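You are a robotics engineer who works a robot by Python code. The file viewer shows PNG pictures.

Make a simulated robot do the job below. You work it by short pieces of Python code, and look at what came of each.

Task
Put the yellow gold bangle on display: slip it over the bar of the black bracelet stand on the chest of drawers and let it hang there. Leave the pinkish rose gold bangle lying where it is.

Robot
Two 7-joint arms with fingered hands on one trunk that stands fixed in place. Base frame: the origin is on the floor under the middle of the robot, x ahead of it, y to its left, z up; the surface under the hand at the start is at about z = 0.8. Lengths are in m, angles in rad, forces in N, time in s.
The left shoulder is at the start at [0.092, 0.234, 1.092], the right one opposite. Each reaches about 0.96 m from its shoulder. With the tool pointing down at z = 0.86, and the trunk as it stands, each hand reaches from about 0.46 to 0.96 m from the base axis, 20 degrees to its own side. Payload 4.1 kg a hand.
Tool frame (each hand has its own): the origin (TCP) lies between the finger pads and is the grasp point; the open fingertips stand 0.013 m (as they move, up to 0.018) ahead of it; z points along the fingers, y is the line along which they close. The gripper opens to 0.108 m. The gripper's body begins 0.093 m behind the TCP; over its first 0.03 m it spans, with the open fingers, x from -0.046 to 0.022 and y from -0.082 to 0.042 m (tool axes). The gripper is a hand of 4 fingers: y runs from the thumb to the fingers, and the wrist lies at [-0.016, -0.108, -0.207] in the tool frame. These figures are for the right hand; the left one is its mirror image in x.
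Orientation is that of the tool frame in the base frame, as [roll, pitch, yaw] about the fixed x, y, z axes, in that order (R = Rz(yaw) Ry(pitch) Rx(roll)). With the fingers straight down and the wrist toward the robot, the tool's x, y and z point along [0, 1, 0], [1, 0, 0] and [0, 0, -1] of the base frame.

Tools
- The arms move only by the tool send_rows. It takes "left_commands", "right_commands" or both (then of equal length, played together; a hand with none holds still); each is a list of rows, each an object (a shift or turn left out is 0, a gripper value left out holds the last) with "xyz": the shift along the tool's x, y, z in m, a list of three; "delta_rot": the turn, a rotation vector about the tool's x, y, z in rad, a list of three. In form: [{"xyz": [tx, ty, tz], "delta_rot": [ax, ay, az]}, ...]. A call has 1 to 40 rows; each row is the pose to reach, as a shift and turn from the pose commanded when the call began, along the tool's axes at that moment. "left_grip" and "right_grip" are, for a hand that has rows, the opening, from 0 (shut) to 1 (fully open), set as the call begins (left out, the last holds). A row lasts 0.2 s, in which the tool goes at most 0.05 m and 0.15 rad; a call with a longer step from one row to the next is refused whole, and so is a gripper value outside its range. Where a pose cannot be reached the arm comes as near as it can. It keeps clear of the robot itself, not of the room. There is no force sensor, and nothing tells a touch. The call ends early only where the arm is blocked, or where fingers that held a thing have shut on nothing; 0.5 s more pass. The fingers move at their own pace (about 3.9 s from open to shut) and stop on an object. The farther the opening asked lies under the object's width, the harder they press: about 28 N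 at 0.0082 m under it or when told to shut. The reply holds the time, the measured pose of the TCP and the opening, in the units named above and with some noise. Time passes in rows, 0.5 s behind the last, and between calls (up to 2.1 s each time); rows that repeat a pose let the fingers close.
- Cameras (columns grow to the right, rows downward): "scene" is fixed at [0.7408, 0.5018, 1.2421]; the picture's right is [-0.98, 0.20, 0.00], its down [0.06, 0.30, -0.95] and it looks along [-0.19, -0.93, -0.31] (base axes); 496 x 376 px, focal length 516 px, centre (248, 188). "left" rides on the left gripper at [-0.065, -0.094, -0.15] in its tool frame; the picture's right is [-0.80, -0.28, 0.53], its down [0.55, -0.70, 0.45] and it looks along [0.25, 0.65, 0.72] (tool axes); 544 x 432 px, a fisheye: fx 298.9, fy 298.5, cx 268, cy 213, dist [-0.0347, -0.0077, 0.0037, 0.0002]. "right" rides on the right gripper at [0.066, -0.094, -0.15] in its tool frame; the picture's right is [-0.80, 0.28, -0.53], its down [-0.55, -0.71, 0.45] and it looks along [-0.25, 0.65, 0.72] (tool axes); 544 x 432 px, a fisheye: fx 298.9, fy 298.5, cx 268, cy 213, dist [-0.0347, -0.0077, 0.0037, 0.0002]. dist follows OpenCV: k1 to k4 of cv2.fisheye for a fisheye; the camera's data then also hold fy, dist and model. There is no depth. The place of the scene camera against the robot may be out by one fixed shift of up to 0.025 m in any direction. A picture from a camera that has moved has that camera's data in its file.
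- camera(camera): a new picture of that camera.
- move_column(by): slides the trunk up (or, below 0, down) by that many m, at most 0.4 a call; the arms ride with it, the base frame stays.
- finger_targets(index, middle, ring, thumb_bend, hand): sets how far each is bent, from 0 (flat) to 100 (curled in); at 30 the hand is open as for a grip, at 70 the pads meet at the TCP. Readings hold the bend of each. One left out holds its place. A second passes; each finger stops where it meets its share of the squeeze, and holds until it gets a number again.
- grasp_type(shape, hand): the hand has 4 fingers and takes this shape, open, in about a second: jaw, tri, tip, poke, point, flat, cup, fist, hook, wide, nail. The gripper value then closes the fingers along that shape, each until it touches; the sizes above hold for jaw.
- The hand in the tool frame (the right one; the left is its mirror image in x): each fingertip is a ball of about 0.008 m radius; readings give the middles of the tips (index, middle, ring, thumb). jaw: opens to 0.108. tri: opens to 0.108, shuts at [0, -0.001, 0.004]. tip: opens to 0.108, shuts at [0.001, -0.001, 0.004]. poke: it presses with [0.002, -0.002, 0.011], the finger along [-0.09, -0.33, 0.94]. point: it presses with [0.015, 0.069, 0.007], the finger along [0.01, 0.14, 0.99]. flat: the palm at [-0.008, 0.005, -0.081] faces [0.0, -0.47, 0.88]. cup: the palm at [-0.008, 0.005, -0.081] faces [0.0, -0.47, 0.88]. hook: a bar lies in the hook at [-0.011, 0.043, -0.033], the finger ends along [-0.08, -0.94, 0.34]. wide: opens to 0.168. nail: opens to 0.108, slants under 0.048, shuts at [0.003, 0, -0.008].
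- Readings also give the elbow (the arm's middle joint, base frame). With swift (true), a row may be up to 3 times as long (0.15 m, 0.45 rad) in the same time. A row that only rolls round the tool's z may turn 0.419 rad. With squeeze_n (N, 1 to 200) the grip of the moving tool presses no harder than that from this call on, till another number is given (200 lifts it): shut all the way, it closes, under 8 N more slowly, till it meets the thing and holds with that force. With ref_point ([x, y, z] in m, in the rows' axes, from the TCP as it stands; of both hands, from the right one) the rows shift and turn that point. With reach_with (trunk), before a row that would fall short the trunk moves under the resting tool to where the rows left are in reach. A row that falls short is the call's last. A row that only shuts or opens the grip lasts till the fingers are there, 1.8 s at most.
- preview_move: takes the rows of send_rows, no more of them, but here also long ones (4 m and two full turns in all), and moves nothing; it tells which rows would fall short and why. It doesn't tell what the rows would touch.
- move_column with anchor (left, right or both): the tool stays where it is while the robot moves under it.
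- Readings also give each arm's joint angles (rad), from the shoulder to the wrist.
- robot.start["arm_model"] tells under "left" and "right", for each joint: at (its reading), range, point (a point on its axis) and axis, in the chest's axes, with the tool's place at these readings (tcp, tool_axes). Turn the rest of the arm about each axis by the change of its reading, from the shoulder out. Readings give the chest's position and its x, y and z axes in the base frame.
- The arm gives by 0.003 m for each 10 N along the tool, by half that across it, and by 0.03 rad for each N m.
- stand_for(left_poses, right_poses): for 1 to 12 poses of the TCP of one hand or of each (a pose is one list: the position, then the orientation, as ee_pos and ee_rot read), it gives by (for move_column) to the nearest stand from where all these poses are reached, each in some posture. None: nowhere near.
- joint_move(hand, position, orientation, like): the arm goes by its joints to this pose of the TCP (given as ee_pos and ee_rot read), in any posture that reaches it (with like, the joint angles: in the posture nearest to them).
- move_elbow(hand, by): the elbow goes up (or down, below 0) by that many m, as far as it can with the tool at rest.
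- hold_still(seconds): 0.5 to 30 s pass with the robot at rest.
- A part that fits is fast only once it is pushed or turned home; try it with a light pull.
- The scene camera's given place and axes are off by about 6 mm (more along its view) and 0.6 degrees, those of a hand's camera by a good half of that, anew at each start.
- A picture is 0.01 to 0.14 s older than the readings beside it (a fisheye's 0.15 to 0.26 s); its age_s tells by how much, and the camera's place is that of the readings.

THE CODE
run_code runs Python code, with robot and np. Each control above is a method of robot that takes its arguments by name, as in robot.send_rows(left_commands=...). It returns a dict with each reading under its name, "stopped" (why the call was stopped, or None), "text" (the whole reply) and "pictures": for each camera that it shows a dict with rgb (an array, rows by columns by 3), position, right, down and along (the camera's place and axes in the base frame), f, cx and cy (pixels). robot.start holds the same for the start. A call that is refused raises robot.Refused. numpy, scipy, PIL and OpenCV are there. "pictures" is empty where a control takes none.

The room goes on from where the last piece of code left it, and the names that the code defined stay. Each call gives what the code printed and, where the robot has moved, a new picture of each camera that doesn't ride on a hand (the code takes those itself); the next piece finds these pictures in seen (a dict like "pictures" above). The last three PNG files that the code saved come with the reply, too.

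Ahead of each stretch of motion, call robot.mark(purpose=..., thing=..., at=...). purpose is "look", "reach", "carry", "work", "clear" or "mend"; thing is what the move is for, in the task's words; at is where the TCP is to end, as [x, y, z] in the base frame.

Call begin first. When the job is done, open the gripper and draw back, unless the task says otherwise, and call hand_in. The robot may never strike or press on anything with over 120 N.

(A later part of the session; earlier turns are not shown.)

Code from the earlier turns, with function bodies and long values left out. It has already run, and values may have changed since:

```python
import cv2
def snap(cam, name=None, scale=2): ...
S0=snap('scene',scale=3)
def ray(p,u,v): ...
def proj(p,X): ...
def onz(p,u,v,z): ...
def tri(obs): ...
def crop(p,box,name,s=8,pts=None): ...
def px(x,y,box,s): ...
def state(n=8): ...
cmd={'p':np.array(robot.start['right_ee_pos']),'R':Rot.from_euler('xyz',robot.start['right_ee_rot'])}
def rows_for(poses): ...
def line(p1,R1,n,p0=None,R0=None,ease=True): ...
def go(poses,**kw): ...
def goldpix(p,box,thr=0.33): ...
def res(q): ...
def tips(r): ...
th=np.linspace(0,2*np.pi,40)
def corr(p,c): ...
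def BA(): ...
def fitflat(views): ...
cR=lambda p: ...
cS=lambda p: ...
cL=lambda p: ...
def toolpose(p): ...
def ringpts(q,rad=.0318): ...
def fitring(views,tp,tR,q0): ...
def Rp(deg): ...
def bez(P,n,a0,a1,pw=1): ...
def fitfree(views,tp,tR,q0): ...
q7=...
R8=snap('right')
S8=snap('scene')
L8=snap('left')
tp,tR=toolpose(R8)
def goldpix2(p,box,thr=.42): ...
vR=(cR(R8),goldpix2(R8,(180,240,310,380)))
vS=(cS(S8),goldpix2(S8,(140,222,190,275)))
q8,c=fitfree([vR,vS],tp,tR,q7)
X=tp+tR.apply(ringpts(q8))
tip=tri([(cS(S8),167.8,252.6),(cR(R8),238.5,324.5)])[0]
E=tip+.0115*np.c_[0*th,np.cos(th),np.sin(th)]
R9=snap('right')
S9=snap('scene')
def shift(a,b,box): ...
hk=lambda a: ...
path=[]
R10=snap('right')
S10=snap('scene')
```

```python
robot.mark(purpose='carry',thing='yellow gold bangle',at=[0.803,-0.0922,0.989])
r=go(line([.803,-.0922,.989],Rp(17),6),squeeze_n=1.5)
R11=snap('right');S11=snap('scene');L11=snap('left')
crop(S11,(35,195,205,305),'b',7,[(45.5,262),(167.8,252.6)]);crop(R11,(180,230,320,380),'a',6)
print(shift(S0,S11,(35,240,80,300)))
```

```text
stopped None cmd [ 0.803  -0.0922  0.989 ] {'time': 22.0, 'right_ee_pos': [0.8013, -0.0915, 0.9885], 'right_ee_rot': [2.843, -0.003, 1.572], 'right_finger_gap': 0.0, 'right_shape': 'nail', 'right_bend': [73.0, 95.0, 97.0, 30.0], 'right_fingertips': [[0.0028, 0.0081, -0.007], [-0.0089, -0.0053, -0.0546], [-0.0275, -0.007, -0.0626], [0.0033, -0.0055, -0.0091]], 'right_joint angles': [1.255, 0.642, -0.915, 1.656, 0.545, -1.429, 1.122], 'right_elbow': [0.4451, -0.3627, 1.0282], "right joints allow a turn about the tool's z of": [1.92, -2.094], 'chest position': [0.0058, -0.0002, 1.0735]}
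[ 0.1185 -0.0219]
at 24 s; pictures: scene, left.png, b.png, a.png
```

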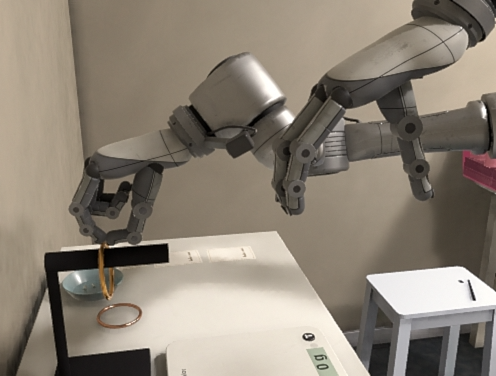

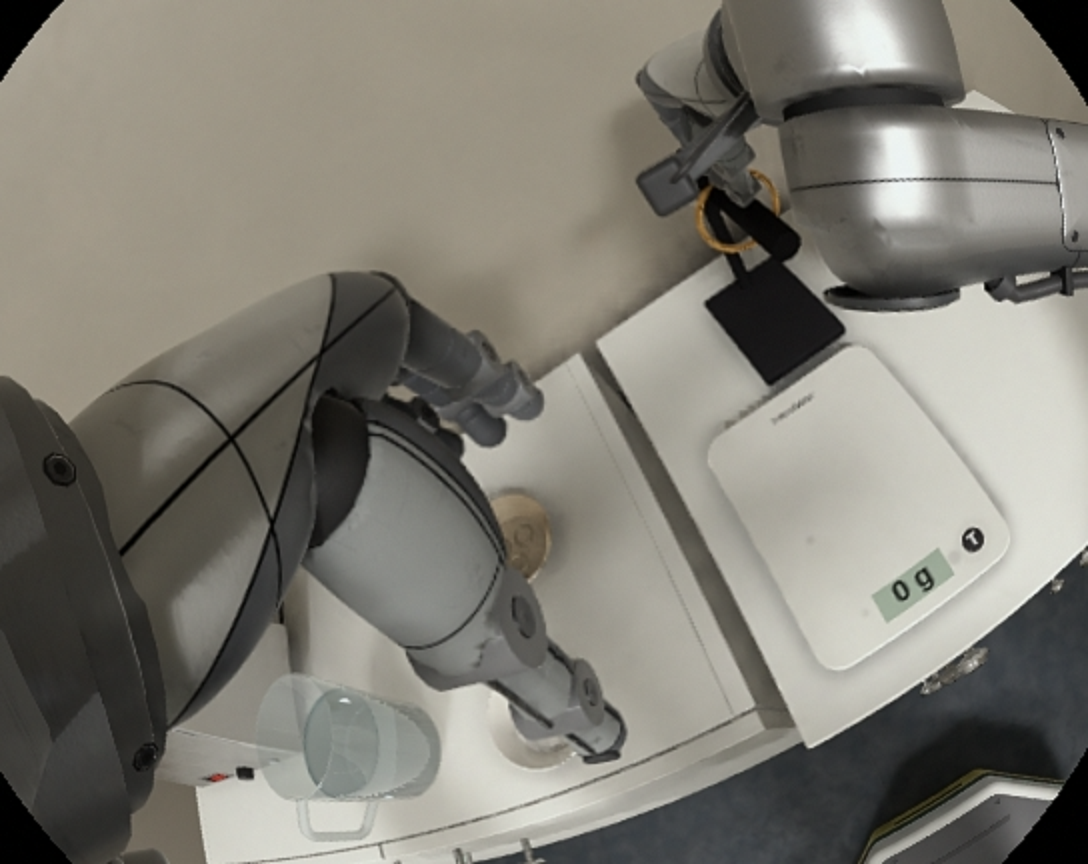

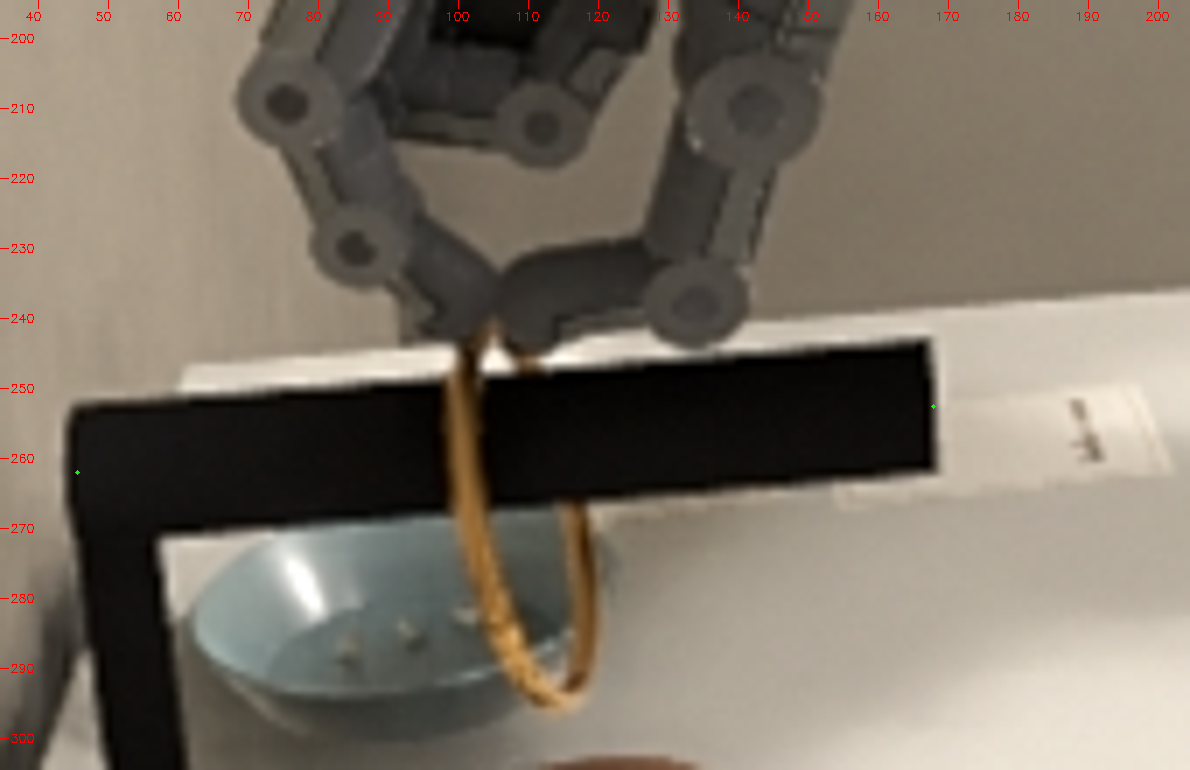

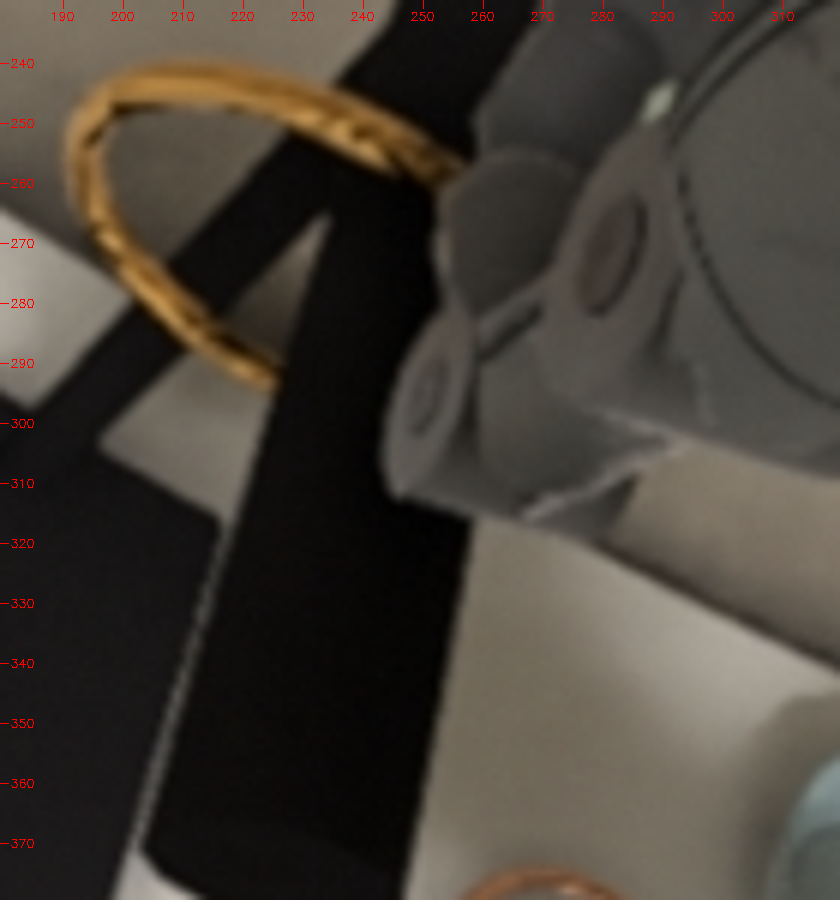

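```python
robot.mark(purpose='clear',thing='yellow gold bangle',at=[0.66,-0.19,1.08])
r=go([(np.array([.803,-.0922,z]),Rp(17)) for z in (.9895,.9905,.9915,.9935,.997,1.003)],right_grip=0.22)
S12=snap('scene')
crop(S12,(35,185,205,305),'b',7,[(45.5,262),(167.8,252.6)])
print(shift(S0,S12,(35,240,80,300)))
```

```text
stopped None cmd [ 0.803  -0.0922  1.003 ] {'time': 26.1, 'right_ee_pos': [0.8013, -0.0916, 1.0029], 'right_ee_rot': [2.843, -0.003, 1.571], 'right_finger_gap': 0.0236, 'right_shape': 'nail', 'right_bend': [70.0, 93.0, 95.0, 30.0], 'right_fingertips': [[0.0022, 0.0204, -0.0062], [-0.0101, -0.0035, -0.0511], [-0.0276, -0.0082, -0.0598], [0.0, -0.0207, -0.0088]], 'right_joint angles': [1.276, 0.642, -0.902, 1.651, 0.564, -1.445, 1.11], 'right_elbow': [0.4501, -0.3638, 1.0341], "right joints allow a turn about the tool's z of": [1.92, -2.094], 'chest position': [0.0057, -0.0002, 1.0735]}
[0.1394 0.0012]
at 26 s; pictures: scene, scene.png, b.png
```

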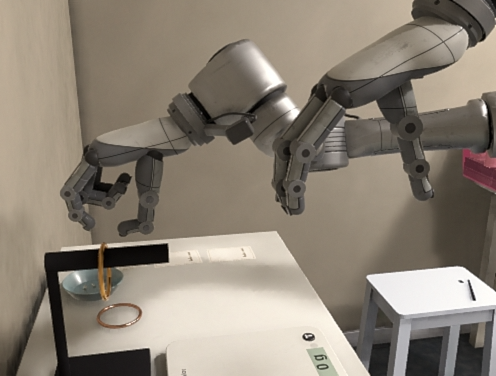

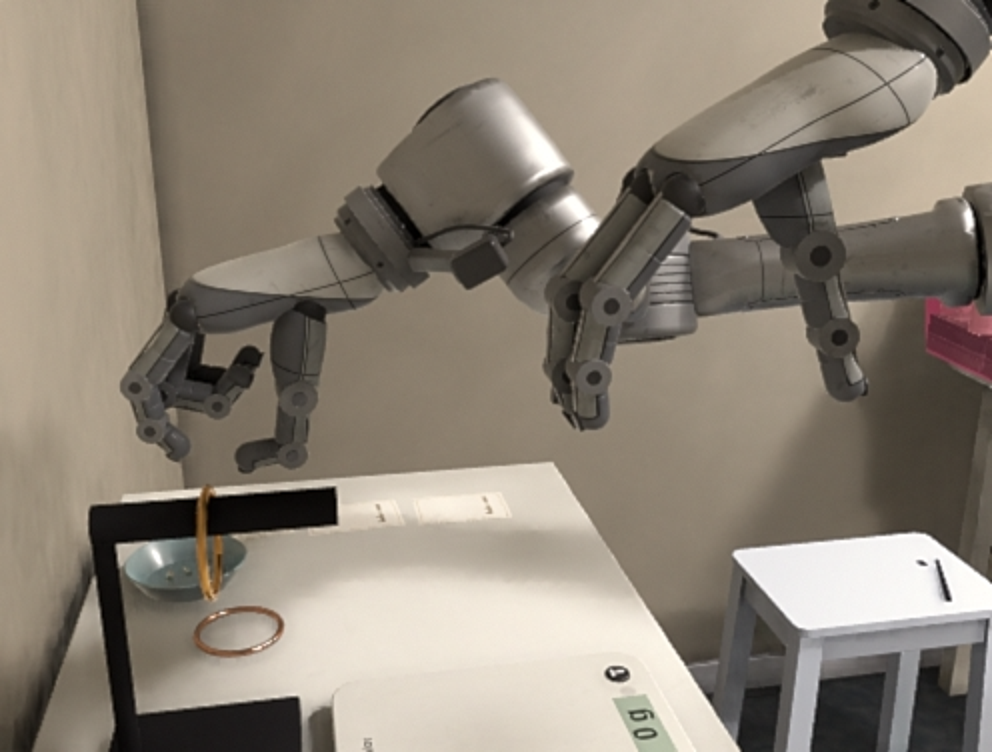

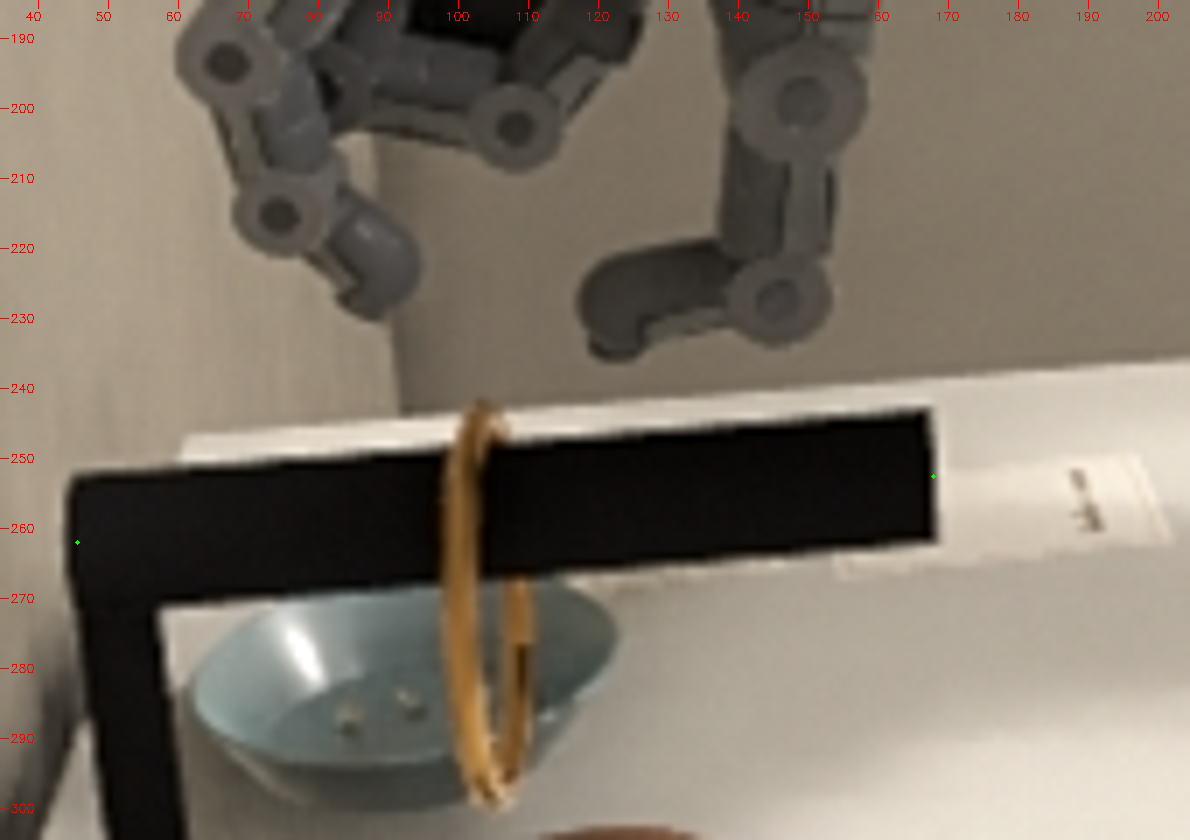

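```python
P=np.array([cmd['p'],[.795,-.095,1.06],[.73,-.15,1.075],[.66,-.19,1.08]]);path=[]
for i in range(1,15):
    t=np.sin(i/14*np.pi/2)
    path.append(((1-t)**3*P[0]+3*(1-t)**2*t*P[1]+3*(1-t)*t*t*P[2]+t**3*P[3],Rp(17)))
r=go(path,right_grip=1.0)
S13=snap('scene');R13=snap('right');L13=snap('left')
print('stand',shift(S0,S13,(35,240,80,300)),'rose',shift(S0,S13,(92,303,146,332)),'gold',shift(S12,S13,(95,270,115,301)))
```

```text
stopped None cmd [ 0.66 -0.19  1.08] {'time': 29.2, 'right_ee_pos': [0.6577, -0.1902, 1.08], 'right_ee_rot': [2.843, -0.004, 1.573], 'right_finger_gap': 0.1059, 'right_shape': 'nail', 'right_bend': [30.0, 93.0, 95.0, 30.0], 'right_fingertips': [[-0.0002, 0.0608, 0.0033], [-0.0101, -0.0035, -0.0511], [-0.0276, -0.0082, -0.0598], [-0.007, -0.0608, 0.002]], 'right_joint angles': [1.194, 0.977, -0.668, 2.194, 0.805, -1.712, 1.182], 'right_elbow': [0.3871, -0.478, 1.066], "right joints allow a turn about the tool's z of": [1.745, -4.014], 'chest position': [0.0033, 0.0003, 1.0729]}
stand [ 0.2225 -0.0657] rose [-0.0434 -0.0057] gold [0.1388 0.3212]
at 29 s; pictures: scene, scene.png, right.png, left.png
```

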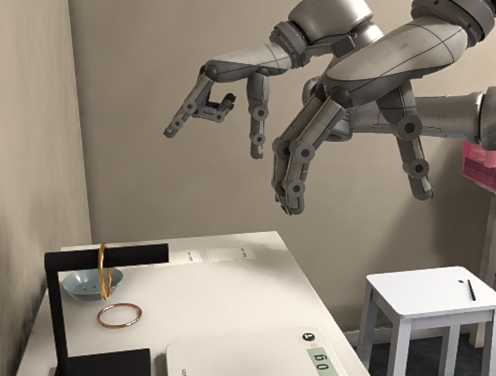

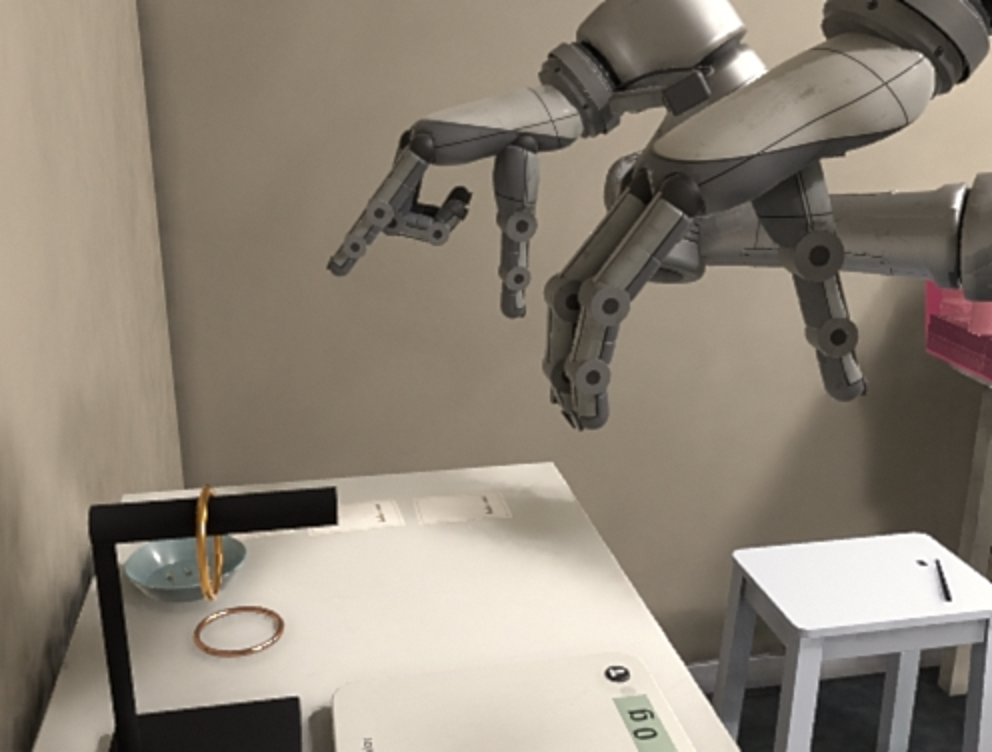

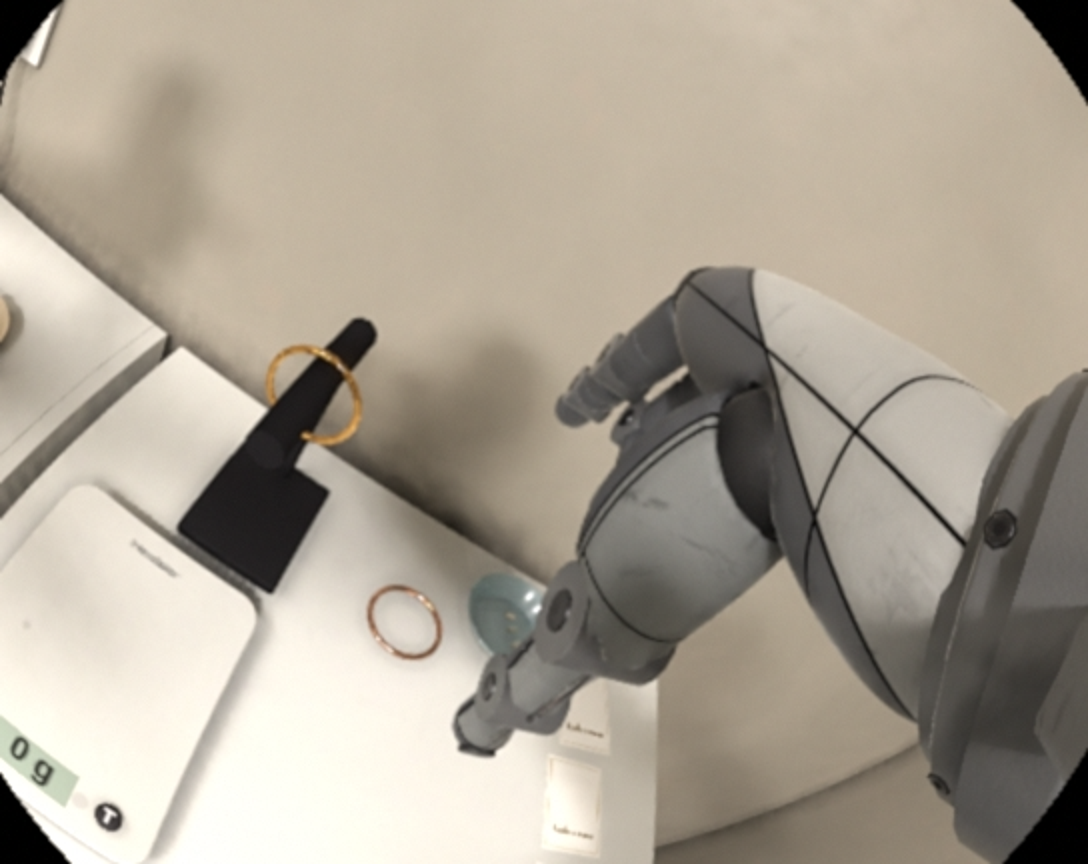

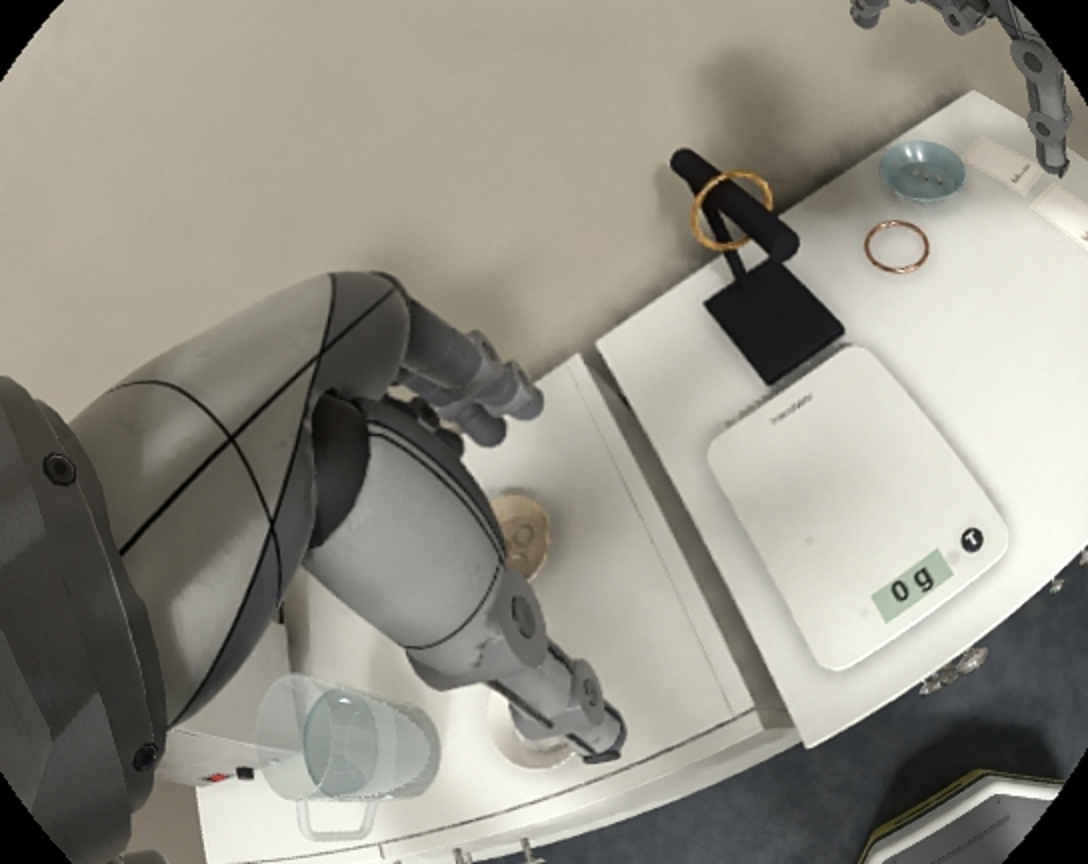

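```python
S14=robot.camera(camera='scene')['pictures']['scene'];R14=robot.camera(camera='right')['pictures']['right']
for p in (S12,S13,S14):print(goldpix2(p,(92,238,120,302)).mean(0))
for p in (R13,R14):
    g=goldpix2(p,(125,165,190,230));print(g.min(0),g.max(0))
crop(R14,(80,145,240,340),'a',5)
```

```text
[103.2091 273.0295]
[103.3216 272.807 ]
[103.3393 273.0268]
[133 173] [180 222]
[133 173] [180 222]
at 29 s; pictures: a.png
```

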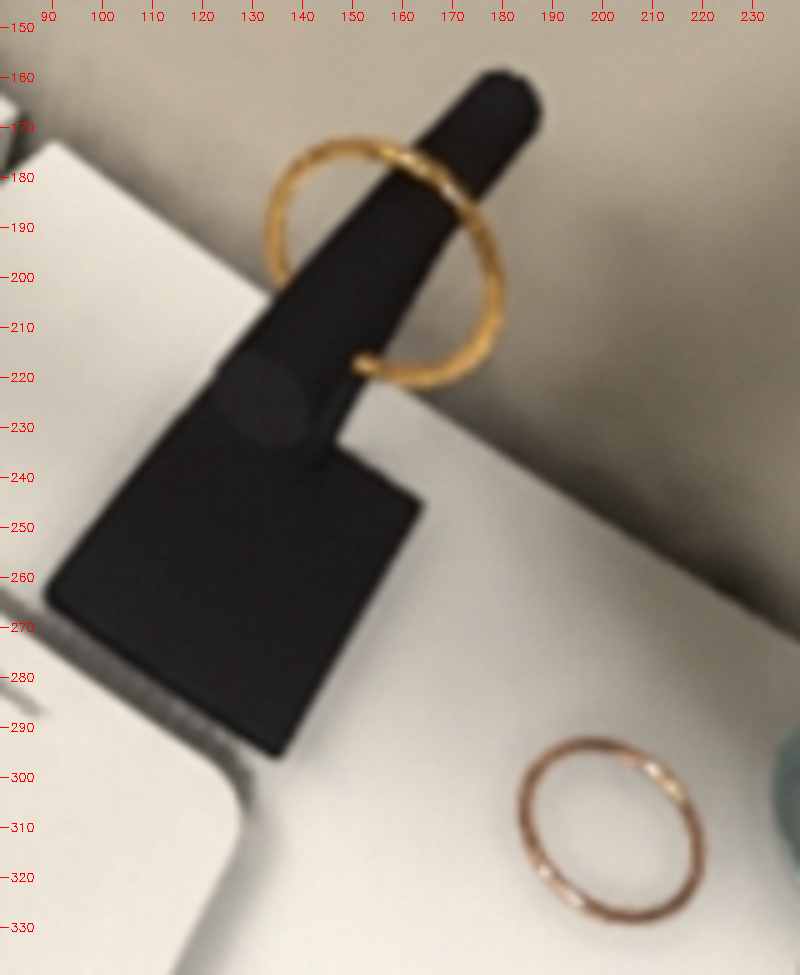

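Request:
hand_in()

```text
Handed in.
```

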